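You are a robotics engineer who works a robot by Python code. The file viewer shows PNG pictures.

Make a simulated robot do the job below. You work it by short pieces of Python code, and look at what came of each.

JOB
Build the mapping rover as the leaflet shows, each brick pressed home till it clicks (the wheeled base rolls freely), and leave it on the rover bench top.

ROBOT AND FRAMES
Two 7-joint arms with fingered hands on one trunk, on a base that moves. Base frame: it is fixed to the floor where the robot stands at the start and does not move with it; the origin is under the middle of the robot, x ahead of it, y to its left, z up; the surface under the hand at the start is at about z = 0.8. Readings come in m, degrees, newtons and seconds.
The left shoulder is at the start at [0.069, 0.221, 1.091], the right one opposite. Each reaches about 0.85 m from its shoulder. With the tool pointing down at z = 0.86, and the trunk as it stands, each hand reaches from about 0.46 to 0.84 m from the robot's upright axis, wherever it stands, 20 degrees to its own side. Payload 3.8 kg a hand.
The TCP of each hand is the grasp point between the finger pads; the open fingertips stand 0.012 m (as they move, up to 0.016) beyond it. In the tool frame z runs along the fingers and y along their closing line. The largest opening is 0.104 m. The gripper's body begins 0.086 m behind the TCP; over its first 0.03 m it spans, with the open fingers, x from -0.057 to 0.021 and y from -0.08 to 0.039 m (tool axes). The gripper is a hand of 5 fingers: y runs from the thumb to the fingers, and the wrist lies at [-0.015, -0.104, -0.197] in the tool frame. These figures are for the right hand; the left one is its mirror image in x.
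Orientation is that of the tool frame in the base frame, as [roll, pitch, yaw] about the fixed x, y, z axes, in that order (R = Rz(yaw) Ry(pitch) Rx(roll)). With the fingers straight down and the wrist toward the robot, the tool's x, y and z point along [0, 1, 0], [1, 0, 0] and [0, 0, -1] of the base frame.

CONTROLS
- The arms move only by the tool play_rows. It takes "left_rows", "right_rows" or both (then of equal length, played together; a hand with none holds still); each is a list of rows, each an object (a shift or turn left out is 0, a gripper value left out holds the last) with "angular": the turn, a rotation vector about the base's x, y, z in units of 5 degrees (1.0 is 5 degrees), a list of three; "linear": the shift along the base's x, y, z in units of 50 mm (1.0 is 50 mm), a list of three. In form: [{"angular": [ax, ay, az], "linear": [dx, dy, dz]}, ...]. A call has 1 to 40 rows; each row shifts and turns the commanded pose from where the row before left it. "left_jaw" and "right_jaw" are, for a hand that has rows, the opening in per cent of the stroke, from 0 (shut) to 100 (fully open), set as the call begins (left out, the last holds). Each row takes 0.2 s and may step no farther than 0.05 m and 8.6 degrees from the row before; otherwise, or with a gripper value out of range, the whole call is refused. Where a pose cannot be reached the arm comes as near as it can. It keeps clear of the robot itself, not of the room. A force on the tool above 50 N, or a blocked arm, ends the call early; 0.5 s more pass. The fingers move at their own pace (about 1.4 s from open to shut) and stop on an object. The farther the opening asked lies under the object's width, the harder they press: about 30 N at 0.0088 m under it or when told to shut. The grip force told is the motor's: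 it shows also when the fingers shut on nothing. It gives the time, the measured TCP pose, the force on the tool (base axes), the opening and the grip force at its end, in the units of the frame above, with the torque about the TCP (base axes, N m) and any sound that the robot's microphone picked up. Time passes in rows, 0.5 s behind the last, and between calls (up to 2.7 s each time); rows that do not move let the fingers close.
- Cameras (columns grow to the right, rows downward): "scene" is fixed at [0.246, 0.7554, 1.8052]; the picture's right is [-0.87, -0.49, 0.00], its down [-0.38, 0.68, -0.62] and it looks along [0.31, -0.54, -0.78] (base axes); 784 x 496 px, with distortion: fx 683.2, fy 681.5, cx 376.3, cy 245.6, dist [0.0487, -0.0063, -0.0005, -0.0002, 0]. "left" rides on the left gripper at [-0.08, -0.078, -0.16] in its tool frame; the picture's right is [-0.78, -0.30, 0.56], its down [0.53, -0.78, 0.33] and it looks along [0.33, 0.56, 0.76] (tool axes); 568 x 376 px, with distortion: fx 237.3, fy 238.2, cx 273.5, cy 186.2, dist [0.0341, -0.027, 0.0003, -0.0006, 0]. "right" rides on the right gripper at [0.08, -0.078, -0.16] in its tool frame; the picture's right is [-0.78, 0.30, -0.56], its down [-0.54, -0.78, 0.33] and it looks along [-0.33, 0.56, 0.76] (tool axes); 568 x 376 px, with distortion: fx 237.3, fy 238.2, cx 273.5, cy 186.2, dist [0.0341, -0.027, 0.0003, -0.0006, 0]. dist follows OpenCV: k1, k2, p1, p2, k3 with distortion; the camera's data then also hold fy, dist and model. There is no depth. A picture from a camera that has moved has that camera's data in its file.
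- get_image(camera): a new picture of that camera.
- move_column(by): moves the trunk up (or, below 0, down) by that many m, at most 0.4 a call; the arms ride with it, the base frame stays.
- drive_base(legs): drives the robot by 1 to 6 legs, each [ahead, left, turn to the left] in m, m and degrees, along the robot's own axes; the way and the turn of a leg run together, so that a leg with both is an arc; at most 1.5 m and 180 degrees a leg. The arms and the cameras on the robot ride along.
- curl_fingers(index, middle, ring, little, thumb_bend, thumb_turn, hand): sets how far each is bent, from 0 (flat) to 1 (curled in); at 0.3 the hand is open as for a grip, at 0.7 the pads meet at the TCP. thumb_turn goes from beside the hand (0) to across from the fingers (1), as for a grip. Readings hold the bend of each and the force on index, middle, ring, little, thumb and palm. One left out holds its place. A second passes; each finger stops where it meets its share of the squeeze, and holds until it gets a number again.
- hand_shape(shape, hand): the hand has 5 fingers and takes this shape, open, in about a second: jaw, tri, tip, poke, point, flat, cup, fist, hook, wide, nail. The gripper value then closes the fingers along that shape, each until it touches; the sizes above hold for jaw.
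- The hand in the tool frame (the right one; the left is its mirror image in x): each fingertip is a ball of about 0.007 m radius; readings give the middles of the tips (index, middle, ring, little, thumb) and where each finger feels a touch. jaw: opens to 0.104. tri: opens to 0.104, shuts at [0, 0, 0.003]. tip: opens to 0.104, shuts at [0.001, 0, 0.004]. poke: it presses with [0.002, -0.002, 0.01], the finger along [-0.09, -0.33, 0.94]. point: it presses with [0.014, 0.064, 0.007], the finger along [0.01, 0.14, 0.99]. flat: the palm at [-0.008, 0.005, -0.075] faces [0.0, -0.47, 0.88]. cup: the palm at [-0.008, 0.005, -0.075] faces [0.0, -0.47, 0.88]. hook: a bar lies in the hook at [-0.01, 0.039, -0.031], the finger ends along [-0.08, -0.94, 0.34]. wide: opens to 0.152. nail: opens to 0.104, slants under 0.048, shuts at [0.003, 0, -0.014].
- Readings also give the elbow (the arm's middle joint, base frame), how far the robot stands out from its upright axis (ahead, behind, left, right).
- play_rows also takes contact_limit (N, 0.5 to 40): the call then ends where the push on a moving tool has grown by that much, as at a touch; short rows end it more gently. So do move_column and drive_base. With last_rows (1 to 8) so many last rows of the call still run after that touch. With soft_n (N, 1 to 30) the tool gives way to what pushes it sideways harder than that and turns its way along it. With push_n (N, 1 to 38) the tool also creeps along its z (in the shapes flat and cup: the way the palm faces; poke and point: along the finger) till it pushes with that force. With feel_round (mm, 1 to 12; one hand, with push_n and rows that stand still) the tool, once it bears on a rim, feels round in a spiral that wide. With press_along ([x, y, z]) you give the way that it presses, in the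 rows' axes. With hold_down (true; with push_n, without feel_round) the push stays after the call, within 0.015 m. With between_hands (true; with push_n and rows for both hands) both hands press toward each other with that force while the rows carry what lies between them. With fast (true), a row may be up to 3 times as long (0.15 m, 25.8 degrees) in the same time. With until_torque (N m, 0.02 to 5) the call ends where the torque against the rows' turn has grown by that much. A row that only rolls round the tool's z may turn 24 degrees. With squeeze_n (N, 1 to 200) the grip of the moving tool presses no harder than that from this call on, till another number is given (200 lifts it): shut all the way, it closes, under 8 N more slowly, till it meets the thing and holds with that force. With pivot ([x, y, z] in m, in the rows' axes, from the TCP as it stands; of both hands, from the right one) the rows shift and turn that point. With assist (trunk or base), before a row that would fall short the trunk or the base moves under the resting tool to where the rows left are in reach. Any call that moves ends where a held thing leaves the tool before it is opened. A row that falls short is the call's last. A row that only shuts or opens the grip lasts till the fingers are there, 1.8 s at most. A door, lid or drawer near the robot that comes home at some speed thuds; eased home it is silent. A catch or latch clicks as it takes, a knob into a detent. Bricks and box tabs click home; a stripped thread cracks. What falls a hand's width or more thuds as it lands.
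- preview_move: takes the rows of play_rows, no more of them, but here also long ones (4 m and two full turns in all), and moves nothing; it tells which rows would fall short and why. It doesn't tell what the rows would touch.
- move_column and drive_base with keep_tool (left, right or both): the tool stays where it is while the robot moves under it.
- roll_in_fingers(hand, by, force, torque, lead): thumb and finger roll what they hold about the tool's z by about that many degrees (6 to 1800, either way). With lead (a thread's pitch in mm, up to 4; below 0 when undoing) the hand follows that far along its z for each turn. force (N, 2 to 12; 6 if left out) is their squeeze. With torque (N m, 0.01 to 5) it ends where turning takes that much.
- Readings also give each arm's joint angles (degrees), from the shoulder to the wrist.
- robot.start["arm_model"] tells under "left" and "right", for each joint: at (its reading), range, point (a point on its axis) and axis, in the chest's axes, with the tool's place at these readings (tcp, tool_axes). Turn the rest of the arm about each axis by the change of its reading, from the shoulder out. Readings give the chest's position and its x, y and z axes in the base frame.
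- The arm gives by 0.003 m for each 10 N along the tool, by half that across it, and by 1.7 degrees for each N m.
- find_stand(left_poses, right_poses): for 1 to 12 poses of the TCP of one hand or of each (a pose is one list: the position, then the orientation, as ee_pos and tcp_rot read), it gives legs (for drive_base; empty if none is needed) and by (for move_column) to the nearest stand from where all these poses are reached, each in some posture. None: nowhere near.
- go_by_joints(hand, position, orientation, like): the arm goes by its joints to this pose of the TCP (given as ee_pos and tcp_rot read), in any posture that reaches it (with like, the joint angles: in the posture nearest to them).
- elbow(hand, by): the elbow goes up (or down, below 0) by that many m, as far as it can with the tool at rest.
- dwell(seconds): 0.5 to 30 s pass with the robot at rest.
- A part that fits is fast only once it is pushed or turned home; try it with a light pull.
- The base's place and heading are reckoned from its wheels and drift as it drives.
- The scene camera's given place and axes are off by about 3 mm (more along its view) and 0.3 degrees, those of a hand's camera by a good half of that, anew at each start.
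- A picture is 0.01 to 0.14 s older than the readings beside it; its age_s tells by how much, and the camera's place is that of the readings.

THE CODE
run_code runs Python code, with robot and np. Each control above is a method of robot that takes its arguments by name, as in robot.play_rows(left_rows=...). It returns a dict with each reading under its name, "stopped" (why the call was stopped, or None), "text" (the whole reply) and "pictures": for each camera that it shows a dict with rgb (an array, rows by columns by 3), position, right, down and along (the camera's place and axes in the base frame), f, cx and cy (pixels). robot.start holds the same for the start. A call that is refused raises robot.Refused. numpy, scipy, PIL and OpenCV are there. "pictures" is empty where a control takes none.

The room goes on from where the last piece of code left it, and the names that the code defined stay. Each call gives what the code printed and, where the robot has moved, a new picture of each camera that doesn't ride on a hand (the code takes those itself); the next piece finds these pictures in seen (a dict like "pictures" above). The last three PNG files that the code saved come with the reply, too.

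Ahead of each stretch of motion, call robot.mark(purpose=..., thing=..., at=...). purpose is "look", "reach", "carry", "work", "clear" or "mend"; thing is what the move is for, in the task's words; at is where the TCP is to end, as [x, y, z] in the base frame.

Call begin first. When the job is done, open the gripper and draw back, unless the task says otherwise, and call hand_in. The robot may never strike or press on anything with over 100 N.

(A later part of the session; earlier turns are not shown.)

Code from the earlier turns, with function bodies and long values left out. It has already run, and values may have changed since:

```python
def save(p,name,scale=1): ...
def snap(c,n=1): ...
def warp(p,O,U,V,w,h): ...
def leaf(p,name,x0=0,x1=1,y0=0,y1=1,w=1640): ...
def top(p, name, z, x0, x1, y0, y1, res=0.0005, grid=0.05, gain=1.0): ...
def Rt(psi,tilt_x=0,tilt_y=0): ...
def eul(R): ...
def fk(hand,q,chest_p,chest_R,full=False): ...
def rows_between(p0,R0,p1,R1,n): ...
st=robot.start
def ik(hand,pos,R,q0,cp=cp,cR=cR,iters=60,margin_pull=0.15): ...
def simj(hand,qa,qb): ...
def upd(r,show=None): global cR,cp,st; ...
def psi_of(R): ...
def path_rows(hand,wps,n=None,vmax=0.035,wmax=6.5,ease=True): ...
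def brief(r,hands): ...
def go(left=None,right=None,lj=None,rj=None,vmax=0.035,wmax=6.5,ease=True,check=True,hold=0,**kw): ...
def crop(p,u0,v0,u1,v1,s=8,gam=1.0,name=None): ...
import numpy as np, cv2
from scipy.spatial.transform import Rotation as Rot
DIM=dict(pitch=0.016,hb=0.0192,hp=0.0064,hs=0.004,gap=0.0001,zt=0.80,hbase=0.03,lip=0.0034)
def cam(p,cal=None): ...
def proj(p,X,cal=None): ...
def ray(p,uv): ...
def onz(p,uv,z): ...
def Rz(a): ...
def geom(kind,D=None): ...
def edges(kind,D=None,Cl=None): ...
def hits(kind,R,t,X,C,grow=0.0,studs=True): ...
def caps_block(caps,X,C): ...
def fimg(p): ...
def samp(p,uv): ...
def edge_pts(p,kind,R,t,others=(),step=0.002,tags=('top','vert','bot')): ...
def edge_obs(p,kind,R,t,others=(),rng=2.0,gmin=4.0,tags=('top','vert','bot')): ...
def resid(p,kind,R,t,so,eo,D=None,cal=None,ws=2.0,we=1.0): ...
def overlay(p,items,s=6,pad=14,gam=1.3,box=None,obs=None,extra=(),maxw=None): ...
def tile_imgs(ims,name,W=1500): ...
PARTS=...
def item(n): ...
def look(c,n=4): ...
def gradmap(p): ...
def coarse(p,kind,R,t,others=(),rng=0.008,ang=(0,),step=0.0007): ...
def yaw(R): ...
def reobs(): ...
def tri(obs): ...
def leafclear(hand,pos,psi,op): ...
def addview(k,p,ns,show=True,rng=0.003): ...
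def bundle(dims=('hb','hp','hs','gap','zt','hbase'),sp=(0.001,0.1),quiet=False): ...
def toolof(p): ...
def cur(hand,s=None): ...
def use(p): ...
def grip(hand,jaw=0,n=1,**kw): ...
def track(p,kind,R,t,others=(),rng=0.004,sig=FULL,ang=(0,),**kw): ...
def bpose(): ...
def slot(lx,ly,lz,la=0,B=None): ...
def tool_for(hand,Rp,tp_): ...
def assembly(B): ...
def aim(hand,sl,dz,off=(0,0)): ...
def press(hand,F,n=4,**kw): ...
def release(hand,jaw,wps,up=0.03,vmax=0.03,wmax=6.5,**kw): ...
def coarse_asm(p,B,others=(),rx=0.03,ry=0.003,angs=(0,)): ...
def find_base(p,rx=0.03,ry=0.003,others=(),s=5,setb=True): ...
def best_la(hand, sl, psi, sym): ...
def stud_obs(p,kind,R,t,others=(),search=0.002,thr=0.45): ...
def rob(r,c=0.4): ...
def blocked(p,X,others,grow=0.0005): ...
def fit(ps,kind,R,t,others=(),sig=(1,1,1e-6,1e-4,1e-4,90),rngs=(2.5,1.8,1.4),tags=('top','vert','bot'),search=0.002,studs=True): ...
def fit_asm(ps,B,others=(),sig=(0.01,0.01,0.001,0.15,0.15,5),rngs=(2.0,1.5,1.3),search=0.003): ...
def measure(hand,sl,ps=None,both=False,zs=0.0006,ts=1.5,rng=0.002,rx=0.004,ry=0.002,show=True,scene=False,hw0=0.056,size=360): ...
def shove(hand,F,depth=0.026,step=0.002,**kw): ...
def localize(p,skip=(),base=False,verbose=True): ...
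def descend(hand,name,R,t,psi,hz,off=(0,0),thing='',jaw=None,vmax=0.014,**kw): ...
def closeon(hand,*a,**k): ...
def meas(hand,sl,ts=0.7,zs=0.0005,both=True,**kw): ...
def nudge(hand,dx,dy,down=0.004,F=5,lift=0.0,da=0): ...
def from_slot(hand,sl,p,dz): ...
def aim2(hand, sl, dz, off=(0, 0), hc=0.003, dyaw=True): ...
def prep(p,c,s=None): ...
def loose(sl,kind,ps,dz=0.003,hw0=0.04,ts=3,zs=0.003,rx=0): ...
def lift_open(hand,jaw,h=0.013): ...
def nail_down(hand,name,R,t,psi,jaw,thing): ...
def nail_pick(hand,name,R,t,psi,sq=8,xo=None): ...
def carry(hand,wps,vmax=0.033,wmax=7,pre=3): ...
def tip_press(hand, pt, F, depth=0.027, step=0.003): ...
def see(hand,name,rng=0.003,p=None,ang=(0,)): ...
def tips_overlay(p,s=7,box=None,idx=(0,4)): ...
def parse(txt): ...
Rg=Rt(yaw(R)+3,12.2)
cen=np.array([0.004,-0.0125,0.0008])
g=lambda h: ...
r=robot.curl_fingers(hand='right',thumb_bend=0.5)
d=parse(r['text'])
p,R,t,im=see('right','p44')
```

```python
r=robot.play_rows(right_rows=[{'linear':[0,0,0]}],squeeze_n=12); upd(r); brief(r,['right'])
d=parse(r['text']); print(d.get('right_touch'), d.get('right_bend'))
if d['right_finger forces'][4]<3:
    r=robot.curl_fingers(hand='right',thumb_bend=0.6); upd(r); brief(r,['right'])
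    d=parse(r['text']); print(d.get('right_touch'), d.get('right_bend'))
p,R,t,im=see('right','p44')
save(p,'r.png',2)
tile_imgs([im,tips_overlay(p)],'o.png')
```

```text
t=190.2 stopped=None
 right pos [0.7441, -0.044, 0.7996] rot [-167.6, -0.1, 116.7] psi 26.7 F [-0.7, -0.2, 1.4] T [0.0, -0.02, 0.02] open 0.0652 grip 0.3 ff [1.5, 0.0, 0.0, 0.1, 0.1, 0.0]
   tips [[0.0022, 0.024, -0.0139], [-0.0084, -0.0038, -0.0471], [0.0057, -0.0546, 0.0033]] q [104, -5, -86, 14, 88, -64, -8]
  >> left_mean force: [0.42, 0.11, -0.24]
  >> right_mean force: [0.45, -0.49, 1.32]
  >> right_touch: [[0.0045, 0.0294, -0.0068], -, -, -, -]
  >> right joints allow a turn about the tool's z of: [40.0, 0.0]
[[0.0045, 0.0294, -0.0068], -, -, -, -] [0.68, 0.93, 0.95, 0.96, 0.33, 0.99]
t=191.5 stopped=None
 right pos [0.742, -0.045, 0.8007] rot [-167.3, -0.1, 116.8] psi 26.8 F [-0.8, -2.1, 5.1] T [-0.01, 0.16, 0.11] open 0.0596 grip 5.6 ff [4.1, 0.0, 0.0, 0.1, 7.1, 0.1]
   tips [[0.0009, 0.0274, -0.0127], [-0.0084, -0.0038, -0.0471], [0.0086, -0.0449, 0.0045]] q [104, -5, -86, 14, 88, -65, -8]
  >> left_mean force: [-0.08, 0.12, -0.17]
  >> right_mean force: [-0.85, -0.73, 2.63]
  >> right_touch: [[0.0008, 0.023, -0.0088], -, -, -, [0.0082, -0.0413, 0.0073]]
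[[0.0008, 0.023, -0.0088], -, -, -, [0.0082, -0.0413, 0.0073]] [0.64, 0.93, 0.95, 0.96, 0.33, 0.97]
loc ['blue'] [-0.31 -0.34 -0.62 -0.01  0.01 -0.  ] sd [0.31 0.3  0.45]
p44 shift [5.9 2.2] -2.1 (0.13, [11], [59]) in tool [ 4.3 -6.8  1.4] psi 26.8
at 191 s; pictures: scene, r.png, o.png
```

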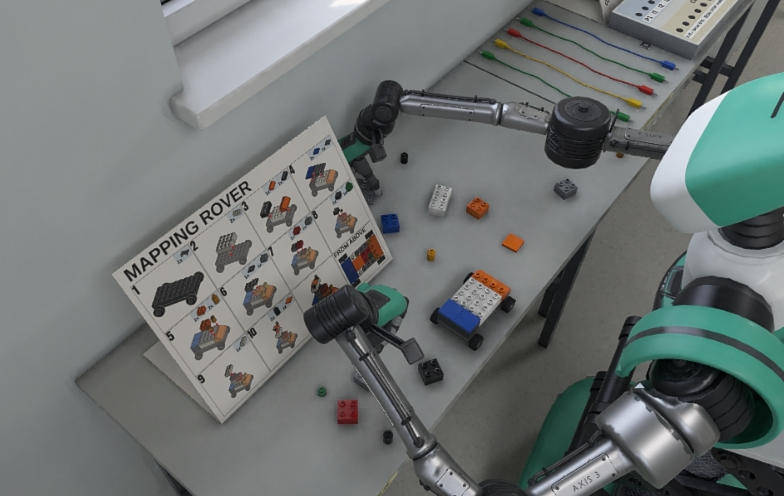

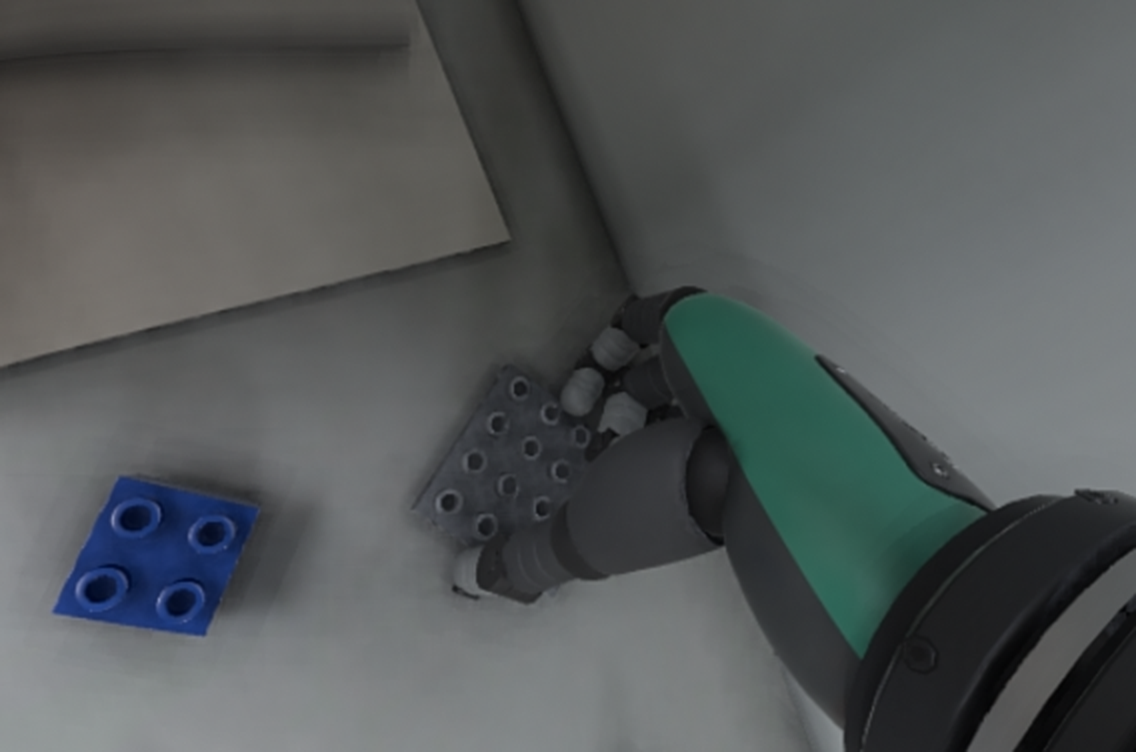

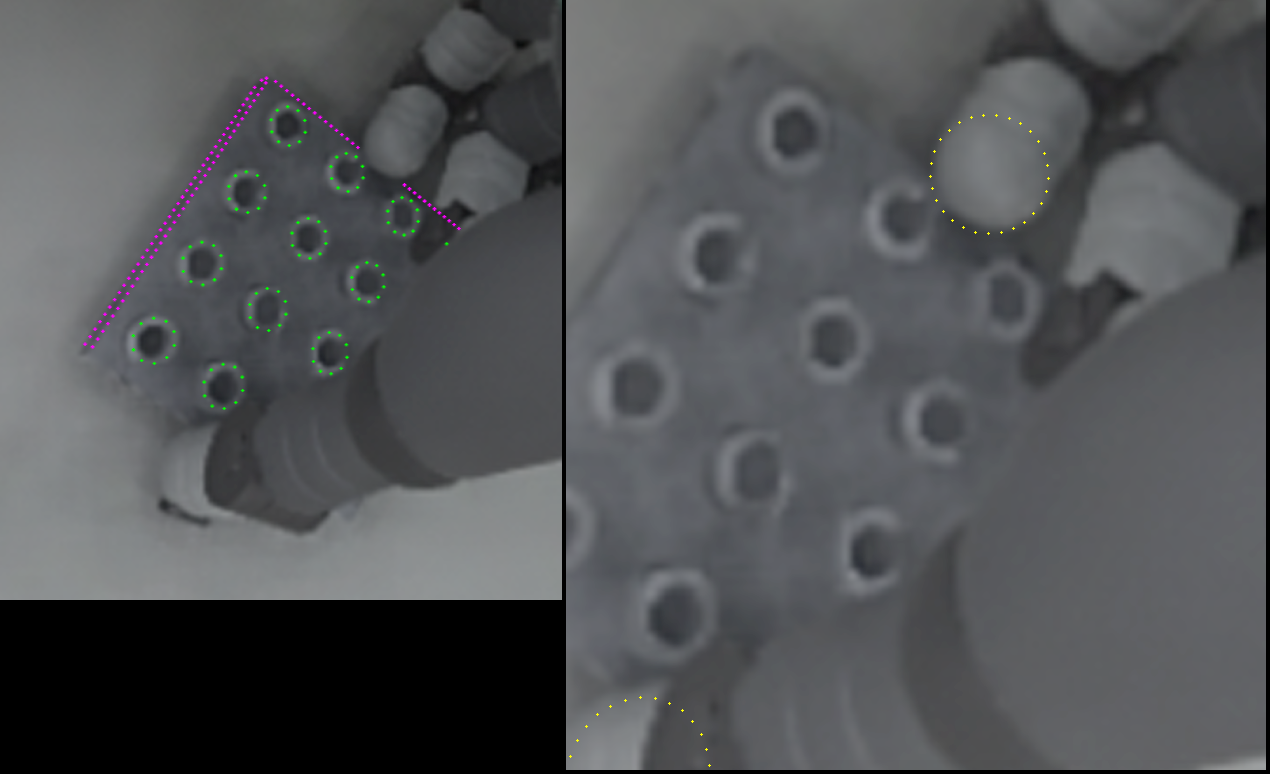

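```python
robot.mark(purpose='carry',thing='grey 4x4 plate',at=[0.4157,0.108,0.853])
rows=[{'linear':[0,0,z/0.05]} for z in (0.001,0.002,0.003,0.004,0.004)]
r=robot.play_rows(right_rows=rows); upd(r); brief(r,['right'])
d=parse(r['text']); print(d.get('right_touch'), d.get('right_bend'))
p=look('right'); localize(p,skip=('p44',))
save(p,'r.png',2)
tile_imgs([overlay(p,[('p44',R,t+np.array([0,0,0.013]))]),tips_overlay(p)],'o.png')
```

```text
t=193.0 stopped=None
 right pos [0.7427, -0.0435, 0.8134] rot [-167.6, -0.2, 116.4] psi 26.4 F [-1.0, 0.4, 1.6] T [0.0, 0.1, -0.02] open 0.0526 grip 2.9 ff [2.5, 0.1, 0.1, 0.0, 3.8, 0.0]
   tips [[0.0011, 0.0264, -0.0129], [-0.0084, -0.0038, -0.0471], [0.0105, -0.0381, 0.0064]] q [105, -3, -86, 18, 88, -66, -6]
  >> right_touch: [[0.005, 0.0231, -0.0066], -, -, -, [0.0111, -0.0333, 0.0102]]
  >> right joints allow a turn about the tool's z of: [40.0, 0.0]
[[0.005, 0.0231, -0.0066], -, -, -, [0.0111, -0.0333, 0.0102]] [0.65, 0.93, 0.95, 0.96, 0.32, 0.94]
loc ['blue'] [ 0.39 -0.24 -0.29 -0.01 -0.03 -0.01] sd [0.33 0.32 0.5 ]
at 193 s; pictures: scene, r.png, o.png
```

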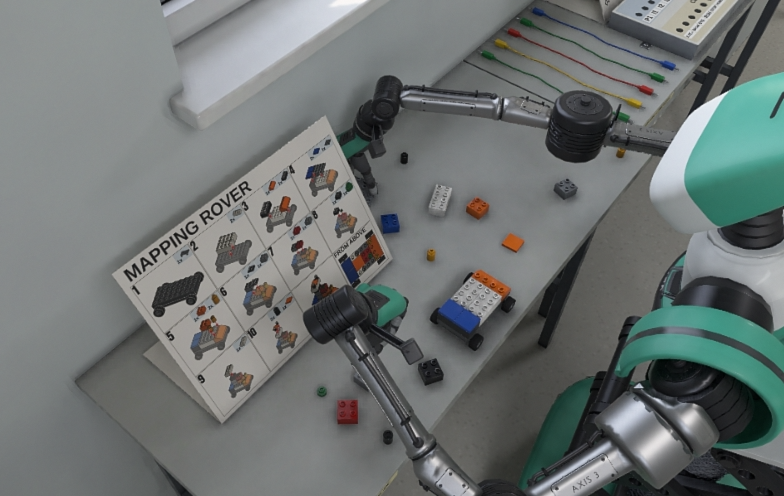

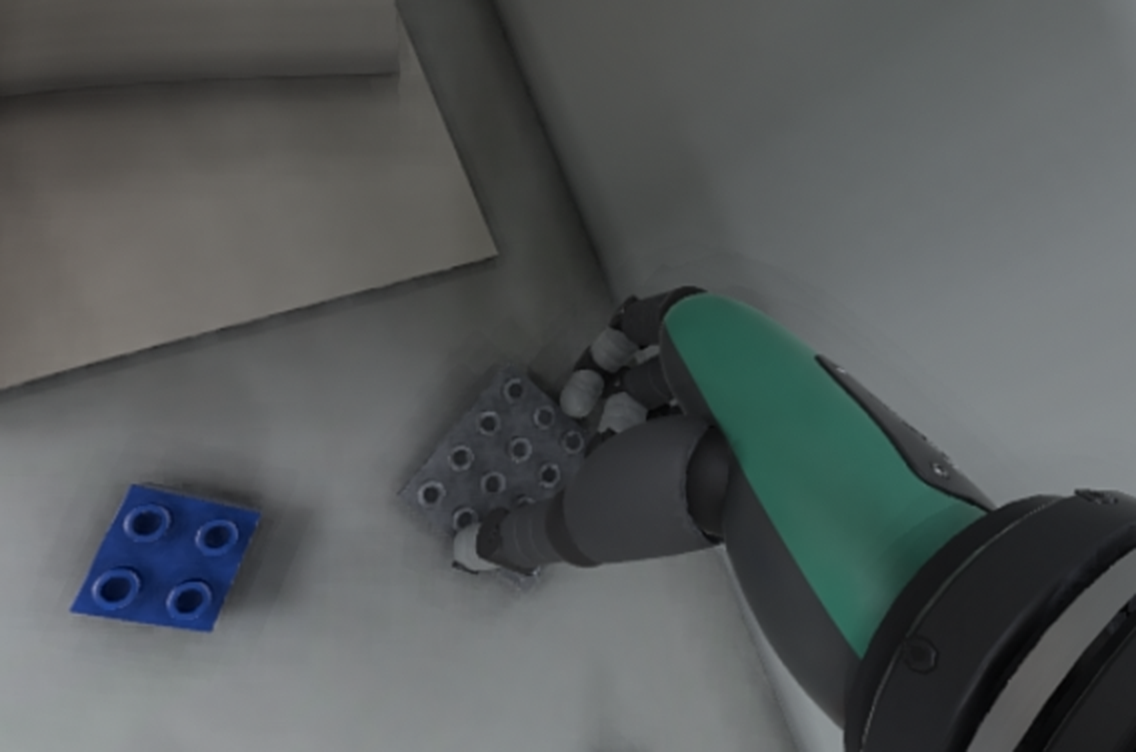

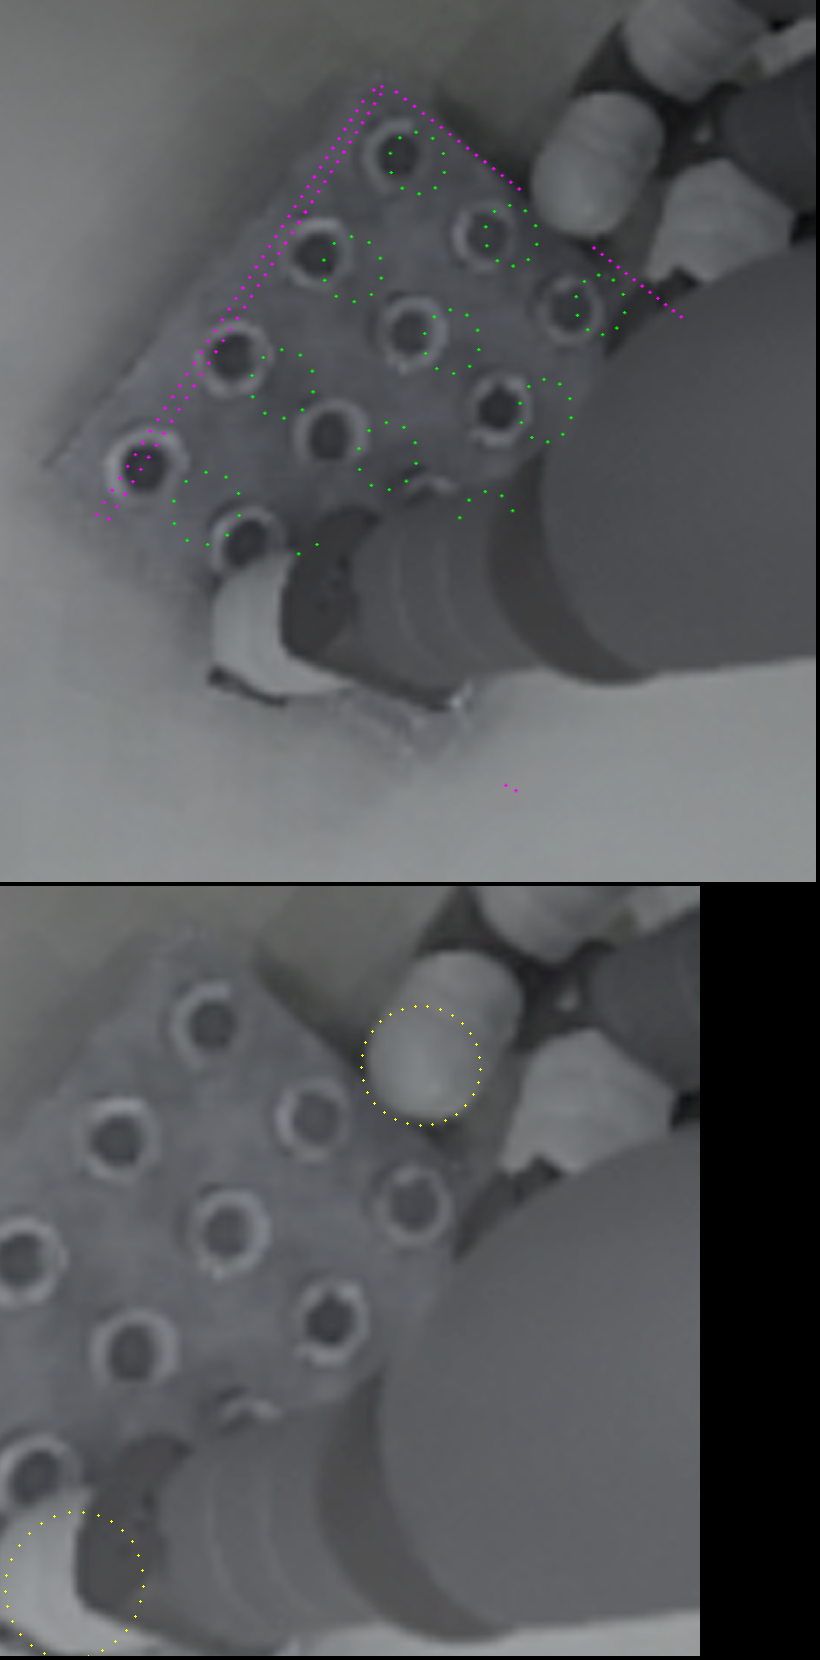

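```python
best=[]
for dz in (0.0,0.005,0.01):
    out=track(p,'p44',R,t+np.array([0,0,dz]),rng=0.006,sig=(0.006,0.006,0.006,10,10,10),ang=(-12,-8,-4,0))
    print(out[1], eul(out[0]), out[2:])
    best.append(out)
tile_imgs([overlay(p,[('p44',b[0],b[1])],s=4) for b in best],'o.png')
```

```text
...,
        [ 1.1886292 ,  0.9783678 ,  1.0843229 ],
        [ 1.0404739 ,  0.73907375,  0.93723774],
        [ 0.        ,  0.        ,  0.        ]],

       [[ 0.        ,  0.        ,  0.        ],
        [ 0.30860424,  0.30369568,  0.10121918],
        [ 0.47621346,  0.44704628,  0.28926468],
        ...,
        [ 1.1297703 ,  0.98163795,  1.1050444 ],
        [ 0.9958973 ,  0.74367714,  0.97796154],
        [ 0.        ,  0.        ,  0.        ]],

       ...,

       [[ 0.        ,  0.        ,  0.        ],
        [-0.00363922,  0.01436806, -0.00590324],
        [-0.23269653, -0.16095924, -0.12809372],
        ...,
        [-0.68766105, -0.5911313 , -0.7556672 ],
        [-0.72958755, -0.5518553 , -0.7033088 ],
        [ 0.        ,  0.        ,  0.        ]],

       [[ 0.        ,  0.        ,  0.        ],
        [ 0.00349808,  0.03770065,  0.02911568],
        [-0.13573647, -0.0612793 , -0.05822754],
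        ...,
        [-0.9363382 , -0.720098  , -0.7539971 ],
        [-1.3848846 , -1.1481998 , -1.1194242 ],
        [ 0.        ,  0.        ,  0.        ]],

       [[ 0.        ,  0.        ,  0.        ],
        [ 0.00874329,  0.05131912,  0.06981659],
        [-0.06789017,  0.02150345, -0.0026207 ],
        ...,
        [-1.1129429 , -0.844918  , -0.8244772 ],
        [-1.7410507 , -1.4965029 , -1.3638327 ],
        [ 0.        ,  0.        ,  0.        ]]],
      shape=(376, 568, 3), dtype=float32), array([[[ 0.        ,  0.        ,  0.        ],
        [ 0.        ,  0.        ,  0.        ],
        [ 0.        ,  0.        ,  0.        ],
        ...,
        [ 0.        ,  0.        ,  0.        ],
        [ 0.        ,  0.        ,  0.        ],
        [ 0.        ,  0.        ,  0.        ]],

       [[-0.15714264, -0.33695984, -0.09215546],
        [-0.18817902, -0.32341766, -0.133461  ],
        [-0.22375488, -0.30347443, -0.21492386],
        ...,
        [-0.05685425, -0.10774231, -0.2536087 ],
        [-0.10988235, -0.1640091 , -0.23423767],
        [-0.12604904, -0.17883682, -0.21294785]],

       [[-0.37088776, -0.3392105 , -0.1432991 ],
        [-0.3772583 , -0.30950928, -0.15562439],
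        [-0.3797264 , -0.272789  , -0.17642212],
        ...,
        [-0.08763885, -0.08660126, -0.3269844 ],
        [-0.13805008, -0.02246094, -0.2849121 ],
        [-0.16645432, -0.0030365 , -0.2654724 ]],

       ...,

       [[ 0.46585846,  0.41366577,  0.28800964],
        [ 0.46775818,  0.423378  ,  0.28231812],
        [ 0.4987564 ,  0.4499817 ,  0.29090118],
        ...,
        [-0.7781925 , -0.62336254, -0.7437248 ],
        [-1.1493969 , -0.8755512 , -0.84328175],
        [-1.4485273 , -1.1235924 , -1.0149889 ]],

       [[ 0.23357391,  0.2308197 ,  0.1516571 ],
        [ 0.23882294,  0.24443817,  0.19236755],
        [ 0.31192017,  0.34083557,  0.28866577],
        ...,
        [-0.61668396, -0.32045078, -0.5195761 ],
        [-1.1494551 , -0.7935748 , -0.8344641 ],
        [-1.505621  , -1.1418777 , -1.0788727 ]],

       [[ 0.        ,  0.        ,  0.        ],
        [ 0.        ,  0.        ,  0.        ],
        [ 0.        ,  0.        ,  0.        ],
        ...,
        [ 0.        ,  0.        ,  0.        ],
        [ 0.        ,  0.        ,  0.        ],
        [ 0.        ,  0.        ,  0.        ]]],
      shape=(376, 568, 3), dtype=float32))}, [(3, array([232.14195634, 244.95921797]), np.float64(0.5211643576535817)), (7, array([244.7328748 , 226.48527064]), np.float64(0.5533492204489092)), (11, array([257.72210761, 209.8593754 ]), np.float64(0.49685599967415456))], {'idx': array([2, 2, 2, 2, 2, 2, 2, 2, 2, 2, 2, 2, 2, 2, 2, 2, 2, 6, 6, 6, 6, 6,
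       6, 6, 8, 8, 8, 8, 8, 8, 8, 8, 8, 8, 8, 8, 8, 9, 9, 9, 9, 9]), 'fr': array([0.02525751, 0.05799837, 0.09073923, 0.22170268, 0.25444354,
       0.2871844 , 0.31992526, 0.35266612, 0.51637043, 0.54911129,
       0.58185215, 0.61459301, 0.74555646, 0.77829732, 0.81103818,
       0.84377904, 0.87651991, 0.2871844 , 0.41814785, 0.74555646,
       0.81103818, 0.87651991, 0.90926077, 0.97474249, 0.02525751,
       0.12348009, 0.15622096, 0.18896182, 0.22170268, 0.25444354,
       0.2871844 , 0.45088871, 0.48362957, 0.51637043, 0.68007474,
       0.81103818, 0.90926077, 0.68007474, 0.7128156 , 0.81103818,
       0.84377904, 0.90926077]), 'uv': array([[212.1989036 , 244.0955818 ],
       [215.15351683, 242.46885256],
       [216.19273725, 239.43729737],
       [224.23178226, 230.67262655],
       [225.4691398 , 227.9999745 ],
       [227.28558859, 225.80481499],
       [229.98064804, 224.31278771],
       [231.06185341, 221.63888728],
       [239.79159221, 211.33230792],
       [241.2670781 , 209.17222798],
       [241.42964907, 206.05404624],
       [243.87007327, 204.69003085],
       [249.08807993, 196.12239149],
       [251.35260855, 194.78299096],
       [252.10632202, 192.33272813],
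       [253.64382839, 190.50377263],
       [255.66614608, 189.06977617],
       [300.05170885, 216.09639775],
       [293.90829483, 209.84525478],
       [276.679032  , 194.74501538],
       [274.18008574, 190.51745279],
       [270.23097108, 187.66889548],
       [268.06375193, 186.40580779],
       [264.57332763, 182.95653736],
       [263.47124679, 182.61830131],
       [258.72402446, 187.92078322],
       [256.07915165, 188.95192331],
       [255.72170076, 191.72472711],
       [254.04836409, 193.54360676],
       [253.86114307, 196.50588747],
       [251.85720811, 198.14034292],
       [243.09957132, 207.7531221 ],
       [240.89797646, 209.44206272],
       [239.47952316, 211.75335204],
       [231.81583536, 223.44471522],
       [225.67912978, 233.51140423],
       [219.18424572, 240.09360133],
       [234.6410006 , 265.40915628],
       [233.53628615, 262.46011939],
       [226.16542835, 258.53707344],
       [224.52847131, 256.12648522],
       [220.27225339, 252.44342104]]), 'n': array([[ 0.79751823,  0.60329485],
       [ 0.79753468,  0.6032731 ],
       [ 0.79755211,  0.60325006],
       [ 0.79763016,  0.60314685],
       [ 0.79765144,  0.60311871],
       [ 0.7976733 ,  0.6030898 ],
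       [ 0.7976957 ,  0.60306018],
       [ 0.79771857,  0.60302992],
       [ 0.79783843,  0.60287133],
       [ 0.7978632 ,  0.60283855],
       [ 0.79788813,  0.60280554],
       [ 0.79791321,  0.60277235],
       [ 0.79801421,  0.60263864],
       [ 0.79803948,  0.60260517],
       [ 0.79806471,  0.60257176],
       [ 0.79808987,  0.60253843],
       [ 0.79811493,  0.60250523],
       [ 0.70318203, -0.71100987],
       [ 0.70313024, -0.71106109],
       [ 0.70299047, -0.71119926],
       [ 0.70296099, -0.7112284 ],
       [ 0.70293109, -0.71125796],
       [ 0.70291599, -0.71127288],
       [ 0.70288554, -0.71130297],
       [-0.80076894, -0.59897338],
       [-0.8007033 , -0.59906112],
       [-0.80068114, -0.59909074],
       [-0.80065886, -0.59912051],
       [-0.8006365 , -0.5991504 ],
       [-0.80061406, -0.59918038],
       [-0.80059158, -0.59921042],
       [-0.80047936, -0.59936032],
       [-0.80045715, -0.59938998],
       [-0.8004351 , -0.59941943],
       [-0.80032843, -0.59956184],
       [-0.80024995, -0.59966659],
       [-0.80019716, -0.59973703],
       [ 0.62121705, -0.78363855],
       [ 0.62104066, -0.78377835],
       [ 0.62049483, -0.78421054],
       [ 0.62030813, -0.78435822],
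       [ 0.61992918, -0.78465777]]), 'w': array([1.        , 0.85284758, 0.29304609, 0.20193347, 0.81634825,
       1.        , 0.8566885 , 0.4135235 , 0.63011026, 0.97458869,
       0.89256239, 0.58498007, 0.2650927 , 0.49701485, 0.54489964,
       0.82700837, 0.56580466, 0.73938036, 0.23764059, 0.21000513,
       0.23324379, 0.26094326, 0.31813303, 0.20255306, 0.12797715,
       0.16109871, 0.31847523, 0.6       , 0.6       , 0.29622754,
       0.14267476, 0.6       , 0.53097947, 0.31727521, 0.16811353,
       0.13152454, 0.15684587, 0.14054053, 0.21444649, 0.1697348 ,
       0.16181915, 0.13097081]), 'Cl': array([-0.05262566,  0.08234254,  0.17066025])})], (0.19, [3], [42]))
at 193 s; pictures: o.png
```

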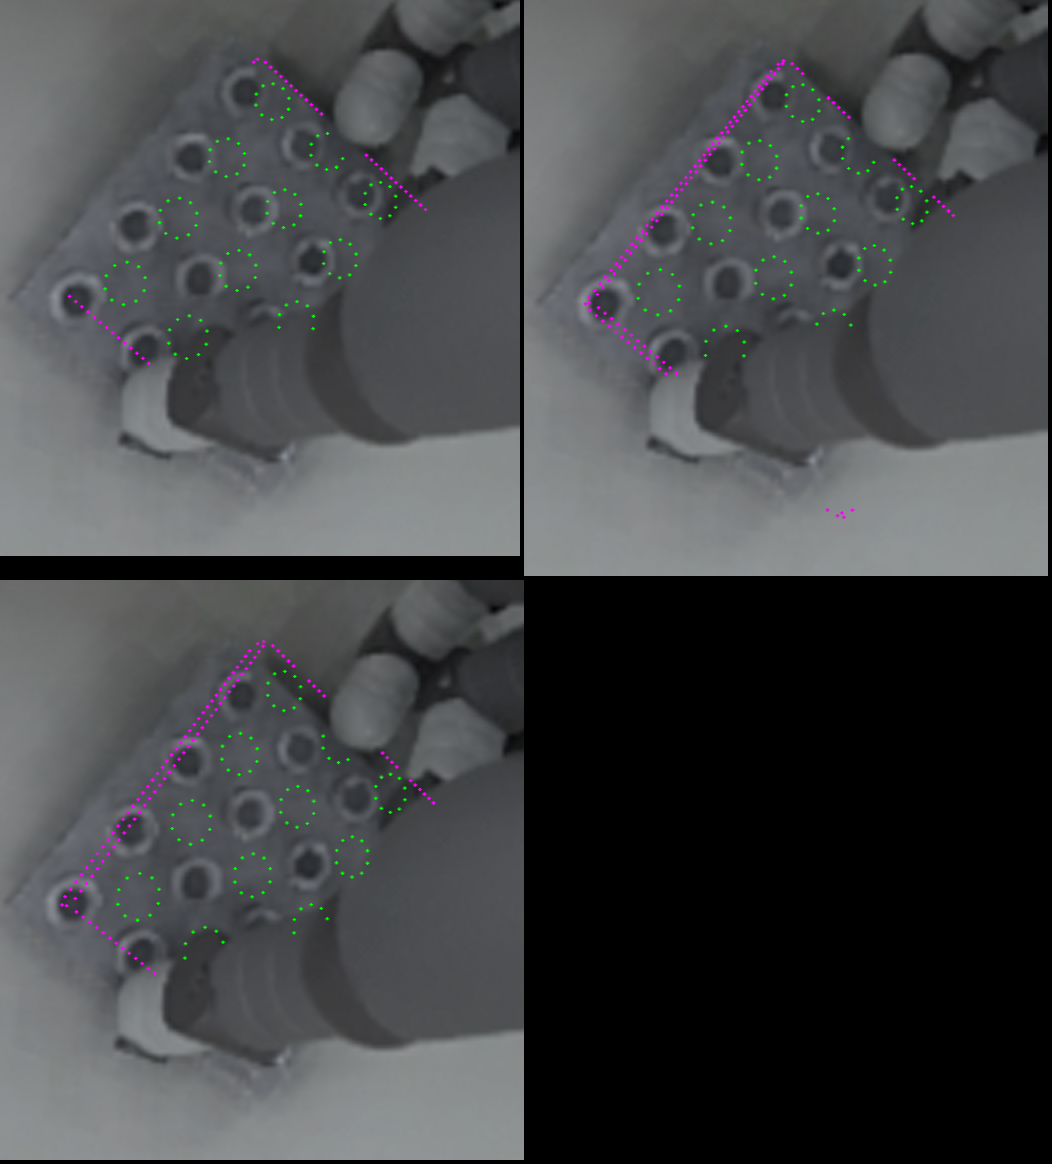

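```python
from scipy.optimize import least_squares
pts={(3,3):(513,389),(3,2):(543,416),(3,1):(572,441),(2,3):(487,422),(2,2):(520,449),(2,1):(549,474),(1,3):(460,457),(1,2):(492,482),(0,3):(430,494),(0,2):(464,520)}
L=np.array([[(i-1.5)*0.016,(j-1.5)*0.016,DIM['hp']+DIM['hs']] for (i,j) in pts]); U=np.array(list(pts.values()))/2-0.25
def res(x):
    Rr=Rot.from_rotvec(x[3:]).as_matrix()@R
    return (proj(p,(t+x[:3])+L@Rr.T)[:,:2]-U).ravel()
s=least_squares(res,np.zeros(6)); R2=Rot.from_rotvec(s.x[3:]).as_matrix()@R; t2=t+s.x[:3]
print(t2,eul(R2),np.abs(s.fun).max())
o=fit(p,'p44',R2,t2,sig=(0.003,0.003,0.004,6,6,6)); R2,t2=o[0],o[1]; print(t2,eul(R2),o[-1])
for c in [(1,1),(1,-1),(-1,1),(-1,-1)]: print(c, np.round((t2+R2@np.array([c[0]*0.032,c[1]*0.032,0]))[2]-DIM['zt'],4))
tile_imgs([overlay(p,[('p44',R2,t2)],s=6)],'o.png')
```

```text
[ 0.73269627 -0.04188633  0.80864717] [-1.84811975 -8.6245185  17.36119625] 0.7164085719043101
[ 0.73328627 -0.04201672  0.80785359] [  0.34148987 -11.33824137  17.47481979] (0.12, [9], [62])
(1, 1) 0.0124
(1, -1) 0.012
(-1, 1) -0.0002
(-1, -1) -0.0005
at 193 s; pictures: o.png
```

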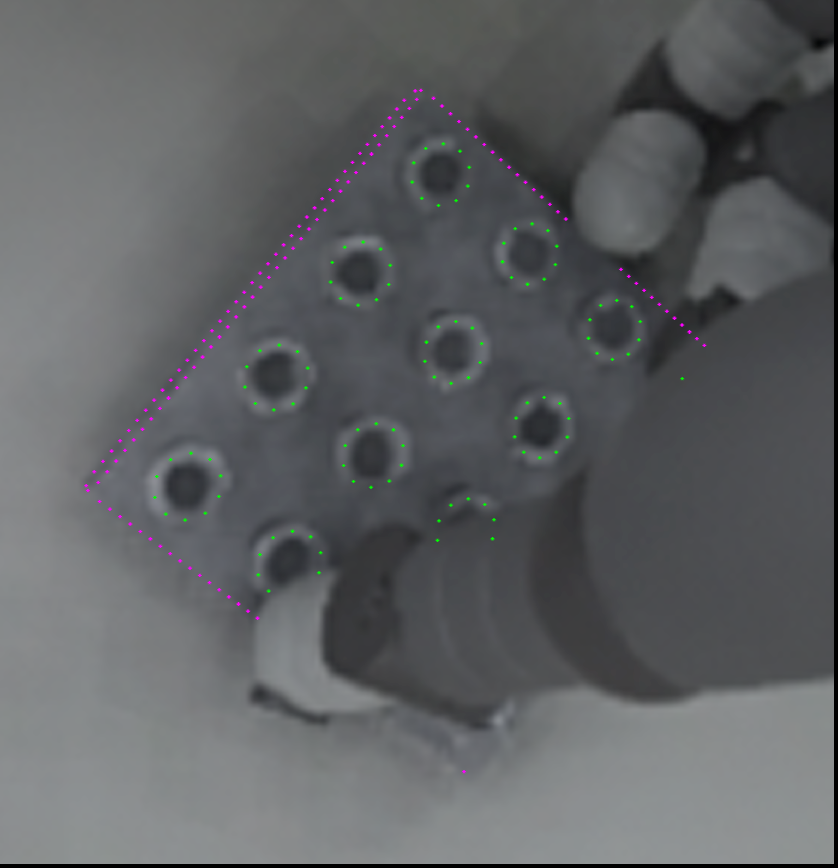

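```python
robot.mark(purpose='mend',thing='grey 4x4 plate',at=[0.735,-0.044,0.83])
r=robot.play_rows(right_rows=[{'linear':[0,0,-0.004/0.05]}]*3,contact_limit=3); upd(r); brief(r,['right'])
r=robot.curl_fingers(hand='right',thumb_bend=0.3); upd(r); brief(r,['right'])
p=look('right'); localize(p,skip=('p44',))
o=track(p,'p44',Rz(17.5),np.array([0.733,-0.042,DIM['zt']]),rng=0.005,sig=(0.006,0.006,0.0005,0.5,0.5,6),ang=(-4,0,4)); print(o[1],eul(o[0]),o[-1])
tile_imgs([overlay(p,[('p44',o[0],o[1])],s=6)],'o.png')
```

```text
t=194.0 stopped=stopped in row 2 (right hand): the force on the tool changed by as much as was asked; the commanded pose now lies on the row's line, as far along as the tool got
 right pos [0.7423, -0.0442, 0.8137] rot [-167.6, -0.2, 116.4] psi 26.4 F [1.4, -0.5, 2.8] T [-0.01, 0.11, 0.04] open 0.0514 grip 3.9 ff [3.0, 0.0, 0.0, 0.1, 4.5, 0.0]
   tips [[0.0005, 0.0264, -0.0128], [-0.0084, -0.0038, -0.0471], [0.0113, -0.0352, 0.0056]] q [105, -3, -85, 18, 88, -66, -6]
  >> right_touch: [[0.005, 0.024, -0.0053], -, -, -, [0.0122, -0.0321, 0.0104]]
  >> right joints allow a turn about the tool's z of: [40.0, 0.0]
  >> stopped in row 2 (right hand): the force on the tool changed by as much as was asked; the commanded pose now lies on the row's line, as far along as the tool got
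t=195.3 stopped=None
 right pos [0.7435, -0.0457, 0.8125] rot [-167.7, -0.2, 116.3] psi 26.3 F [-0.4, -0.6, -0.1] T [0.0, -0.01, 0.0] open 0.0737 grip 0.1 ff [0.1, 0.1, 0.0, 0.1, 0.0, 0.0]
   tips [[0.0005, 0.0264, -0.0128], [-0.0084, -0.0038, -0.0471], [0.0071, -0.0595, 0.0024]] q [105, -3, -85, 19, 88, -66, -5]
  >> left_mean force: [0.0, -0.2, -0.02]
  >> right_mean force: [0.16, -0.04, 0.2]
loc ['blue'] [-0.79 -0.18 -0.14 -0.    0.06  0.  ] sd [0.33 0.32 0.49]
[ 0.72778593 -0.03751357  0.8022578 ] [-0.25835017  0.02103569 17.40947515] (0.15, [0], [59])
at 195 s; pictures: scene, o.png
```

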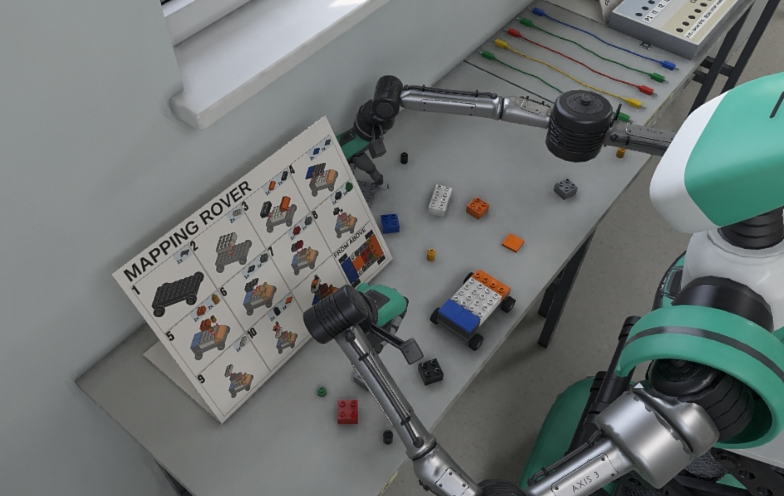

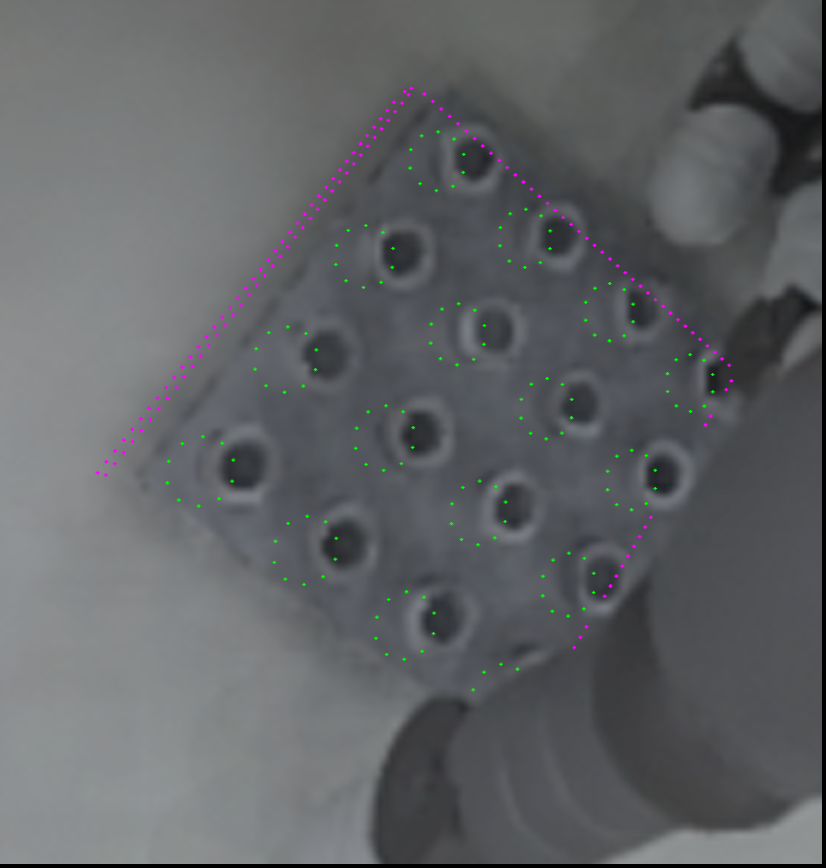

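```python
o=fit(p,'p44',Rz(17.4),np.array([0.733,-0.0425,DIM['zt']])); R,t=o[0],o[1]; print(t,yaw(R),o[-1])
PARTS['p44'][1:4]=[t[0],t[1],yaw(R)]
use(p)
robot.mark(purpose='reach',thing='grey 4x4 plate',at=[0.724,-0.045,0.803])
r=go(right=[(t+[0.004,-0.001,0.032],Rt(yaw(R)+4,5))],vmax=0.012,wmax=4)
r=go(right=[(t+[-0.002,-0.001,0.030],Rt(yaw(R),-5))],rj=60,vmax=0.006,wmax=2.5,hold=2)
print(parse(r['text'])['right_bend'],parse(r['text'])['right_shape'])
p,R,t,im=see('right','p44',rng=0.001)
save(p,'r.png',2)
tile_imgs([im,tips_overlay(p)],'o.png')
```

```text
[ 0.73234503 -0.04020603  0.80191544] 17.315141517234714 (0.17, [13], [55])
t=196.5 stopped=None
 right pos [0.7362, -0.0407, 0.833] rot [-174.9, 0.2, 111.3] psi 21.3 F [0.7, -0.2, -0.8] T [0.0, -0.01, -0.06] open 0.0738 grip 0.1 ff [0.1, 0.0, 0.1, 0.1, 0.1, 0.0]
   tips [[0.0005, 0.0264, -0.0128], [-0.0084, -0.0038, -0.0471], [0.0061, -0.06, 0.0019]] q [106, 13, -89, 50, 80, -60, 18]
  >> right joints allow a turn about the tool's z of: [60.0, -30.0]
t=198.2 stopped=None
 right pos [0.7308, -0.0405, 0.832] rot [175.1, -0.3, 107.6] psi 17.6 F [0.1, -0.2, -0.5] T [0.03, -0.02, 0.0] open 0.0626 grip 0.0 ff [0.0, 0.0, 0.0, 0.0, 0.0, 0.1]
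   tips [[0.0001, 0.0383, -0.0034], [-0.0084, -0.0038, -0.0471], [-0.0001, -0.0388, -0.0044]] q [106, 23, -91, 69, 67, -52, 37]
  >> left_mean force: [-0.28, -0.17, -0.41]
  >> right_mean force: [0.35, -0.13, -0.18]
  >> right joints allow a turn about the tool's z of: [80.0, -60.0]
[0.49, 0.93, 0.95, 0.96, 0.39, 1.0] nail
loc ['blue'] [-1.08  0.8   0.36  0.05  0.07 -0.02] sd [0.32 0.32 0.53]
p44 shift [-0.6  0.5] -0.0 (0.08, [12], [108]) in tool [ 1.  -0.7 29.7] psi 17.5
at 198 s; pictures: scene, r.png, o.png
```

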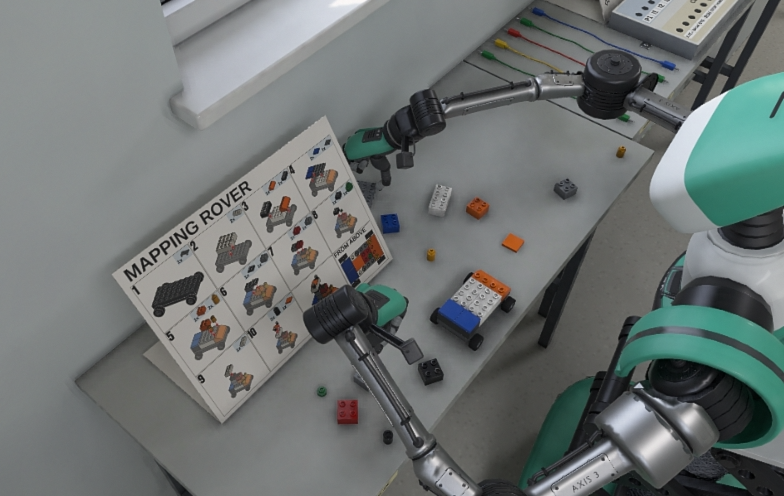

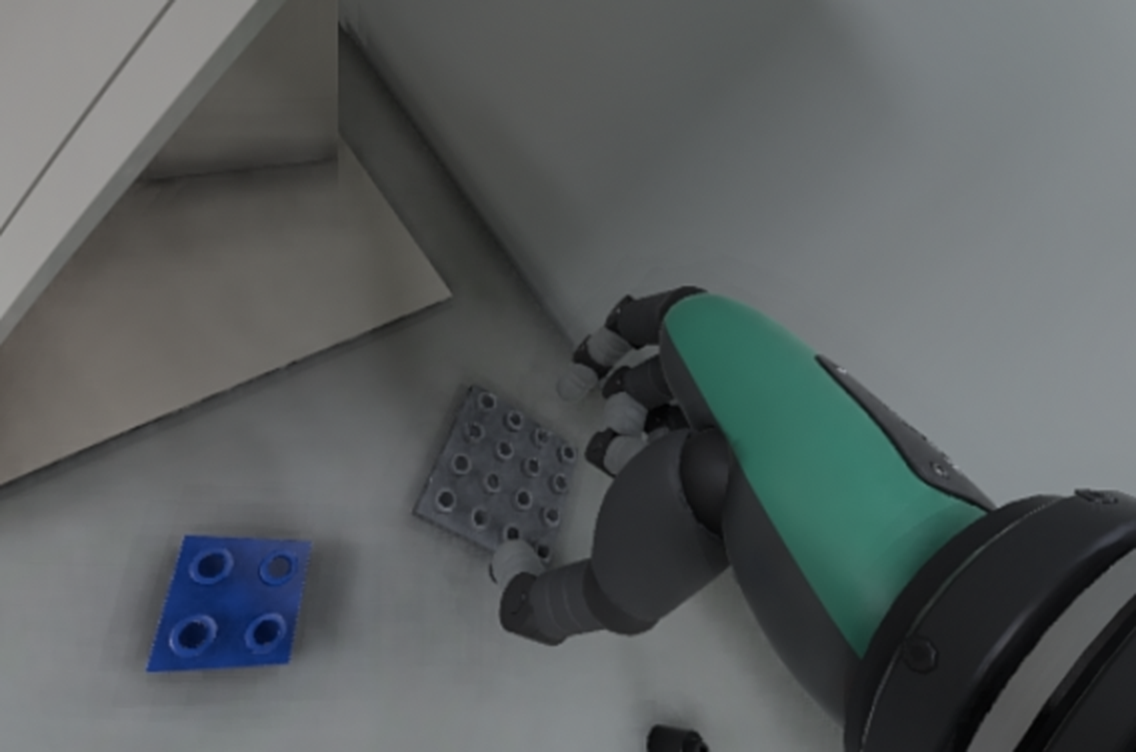

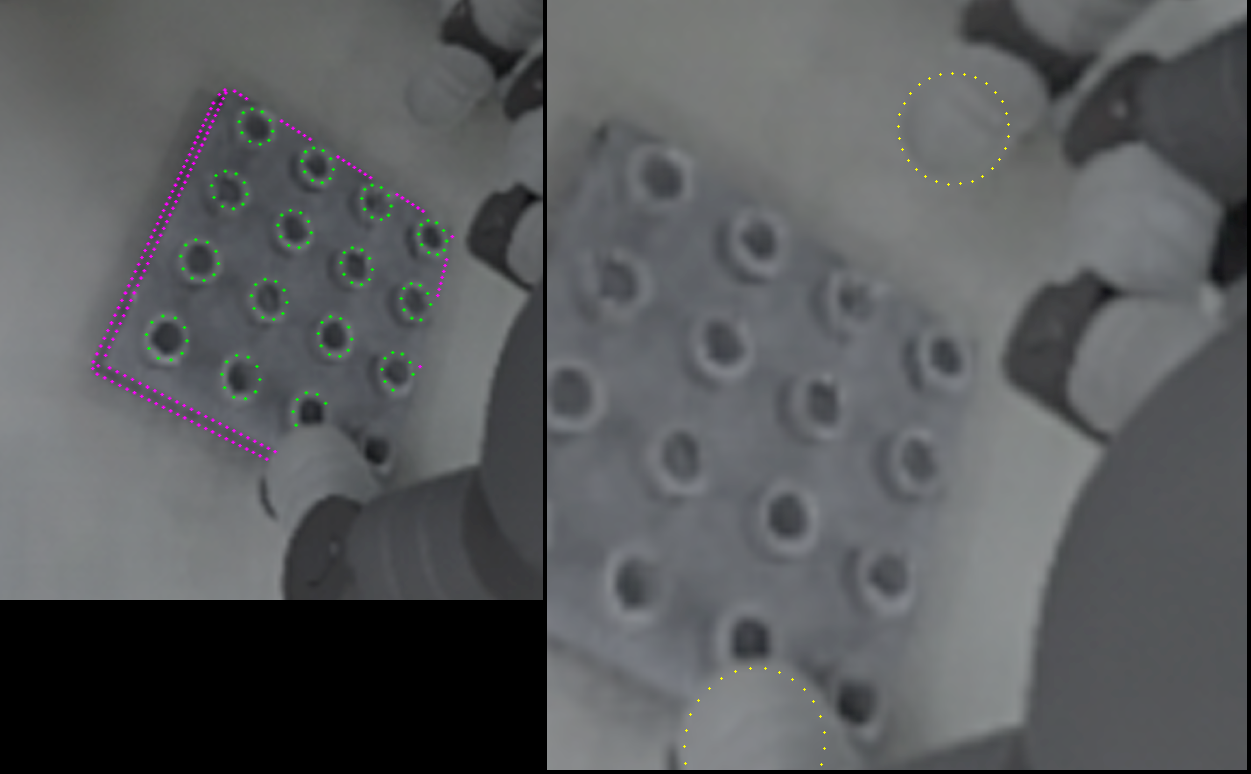

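```python
Rg=Rt(yaw(R),-1.3); cen=np.array([0.0,-0.0005,0.0015]); g=lambda h:t+np.array([0,0,h])-Rg@cen
robot.mark(purpose='reach',thing='grey 4x4 plate',at=[float(x) for x in g(0)])
r=go(right=[(g(0.009),Rg)],vmax=0.008,wmax=2.5)
p,R,t,im=see('right','p44',rng=0.001)
print(st['right_fingertips'])
save(p,'r.png',2)
tile_imgs([im,tips_overlay(p)],'o.png')
```

```text
t=199.7 stopped=None
 right pos [0.7319, -0.0376, 0.8128] rot [178.1, 0.2, 107.3] psi 17.3 F [0.9, 0.1, 0.4] T [-0.02, -0.02, 0.02] open 0.0626 grip 0.0 ff [0.0, 0.0, 0.0, 0.0, 0.1, 0.0]
   tips [[0.0001, 0.0383, -0.0034], [-0.0084, -0.0038, -0.0471], [-0.0001, -0.0388, -0.0044]] q [106, 20, -93, 64, 70, -53, 34]
  >> right joints allow a turn about the tool's z of: [70.0, -50.0]
loc ['blue'] [-0.09  0.03 -0.37  0.    0.01  0.01] sd [0.29 0.3  0.46]
p44 shift [-0.2  0.4] 0.1 (0.07, [11], [85]) in tool [-0.7 -0.6 11.1] psi 17.3
[[0.0001, 0.0383, -0.0034], [-0.0084, -0.0038, -0.0471], [-0.0243, -0.0075, -0.0545], [-0.0363, -0.0074, -0.0604], [-0.0001, -0.0388, -0.0044]]
at 200 s; pictures: scene, r.png, o.png
```

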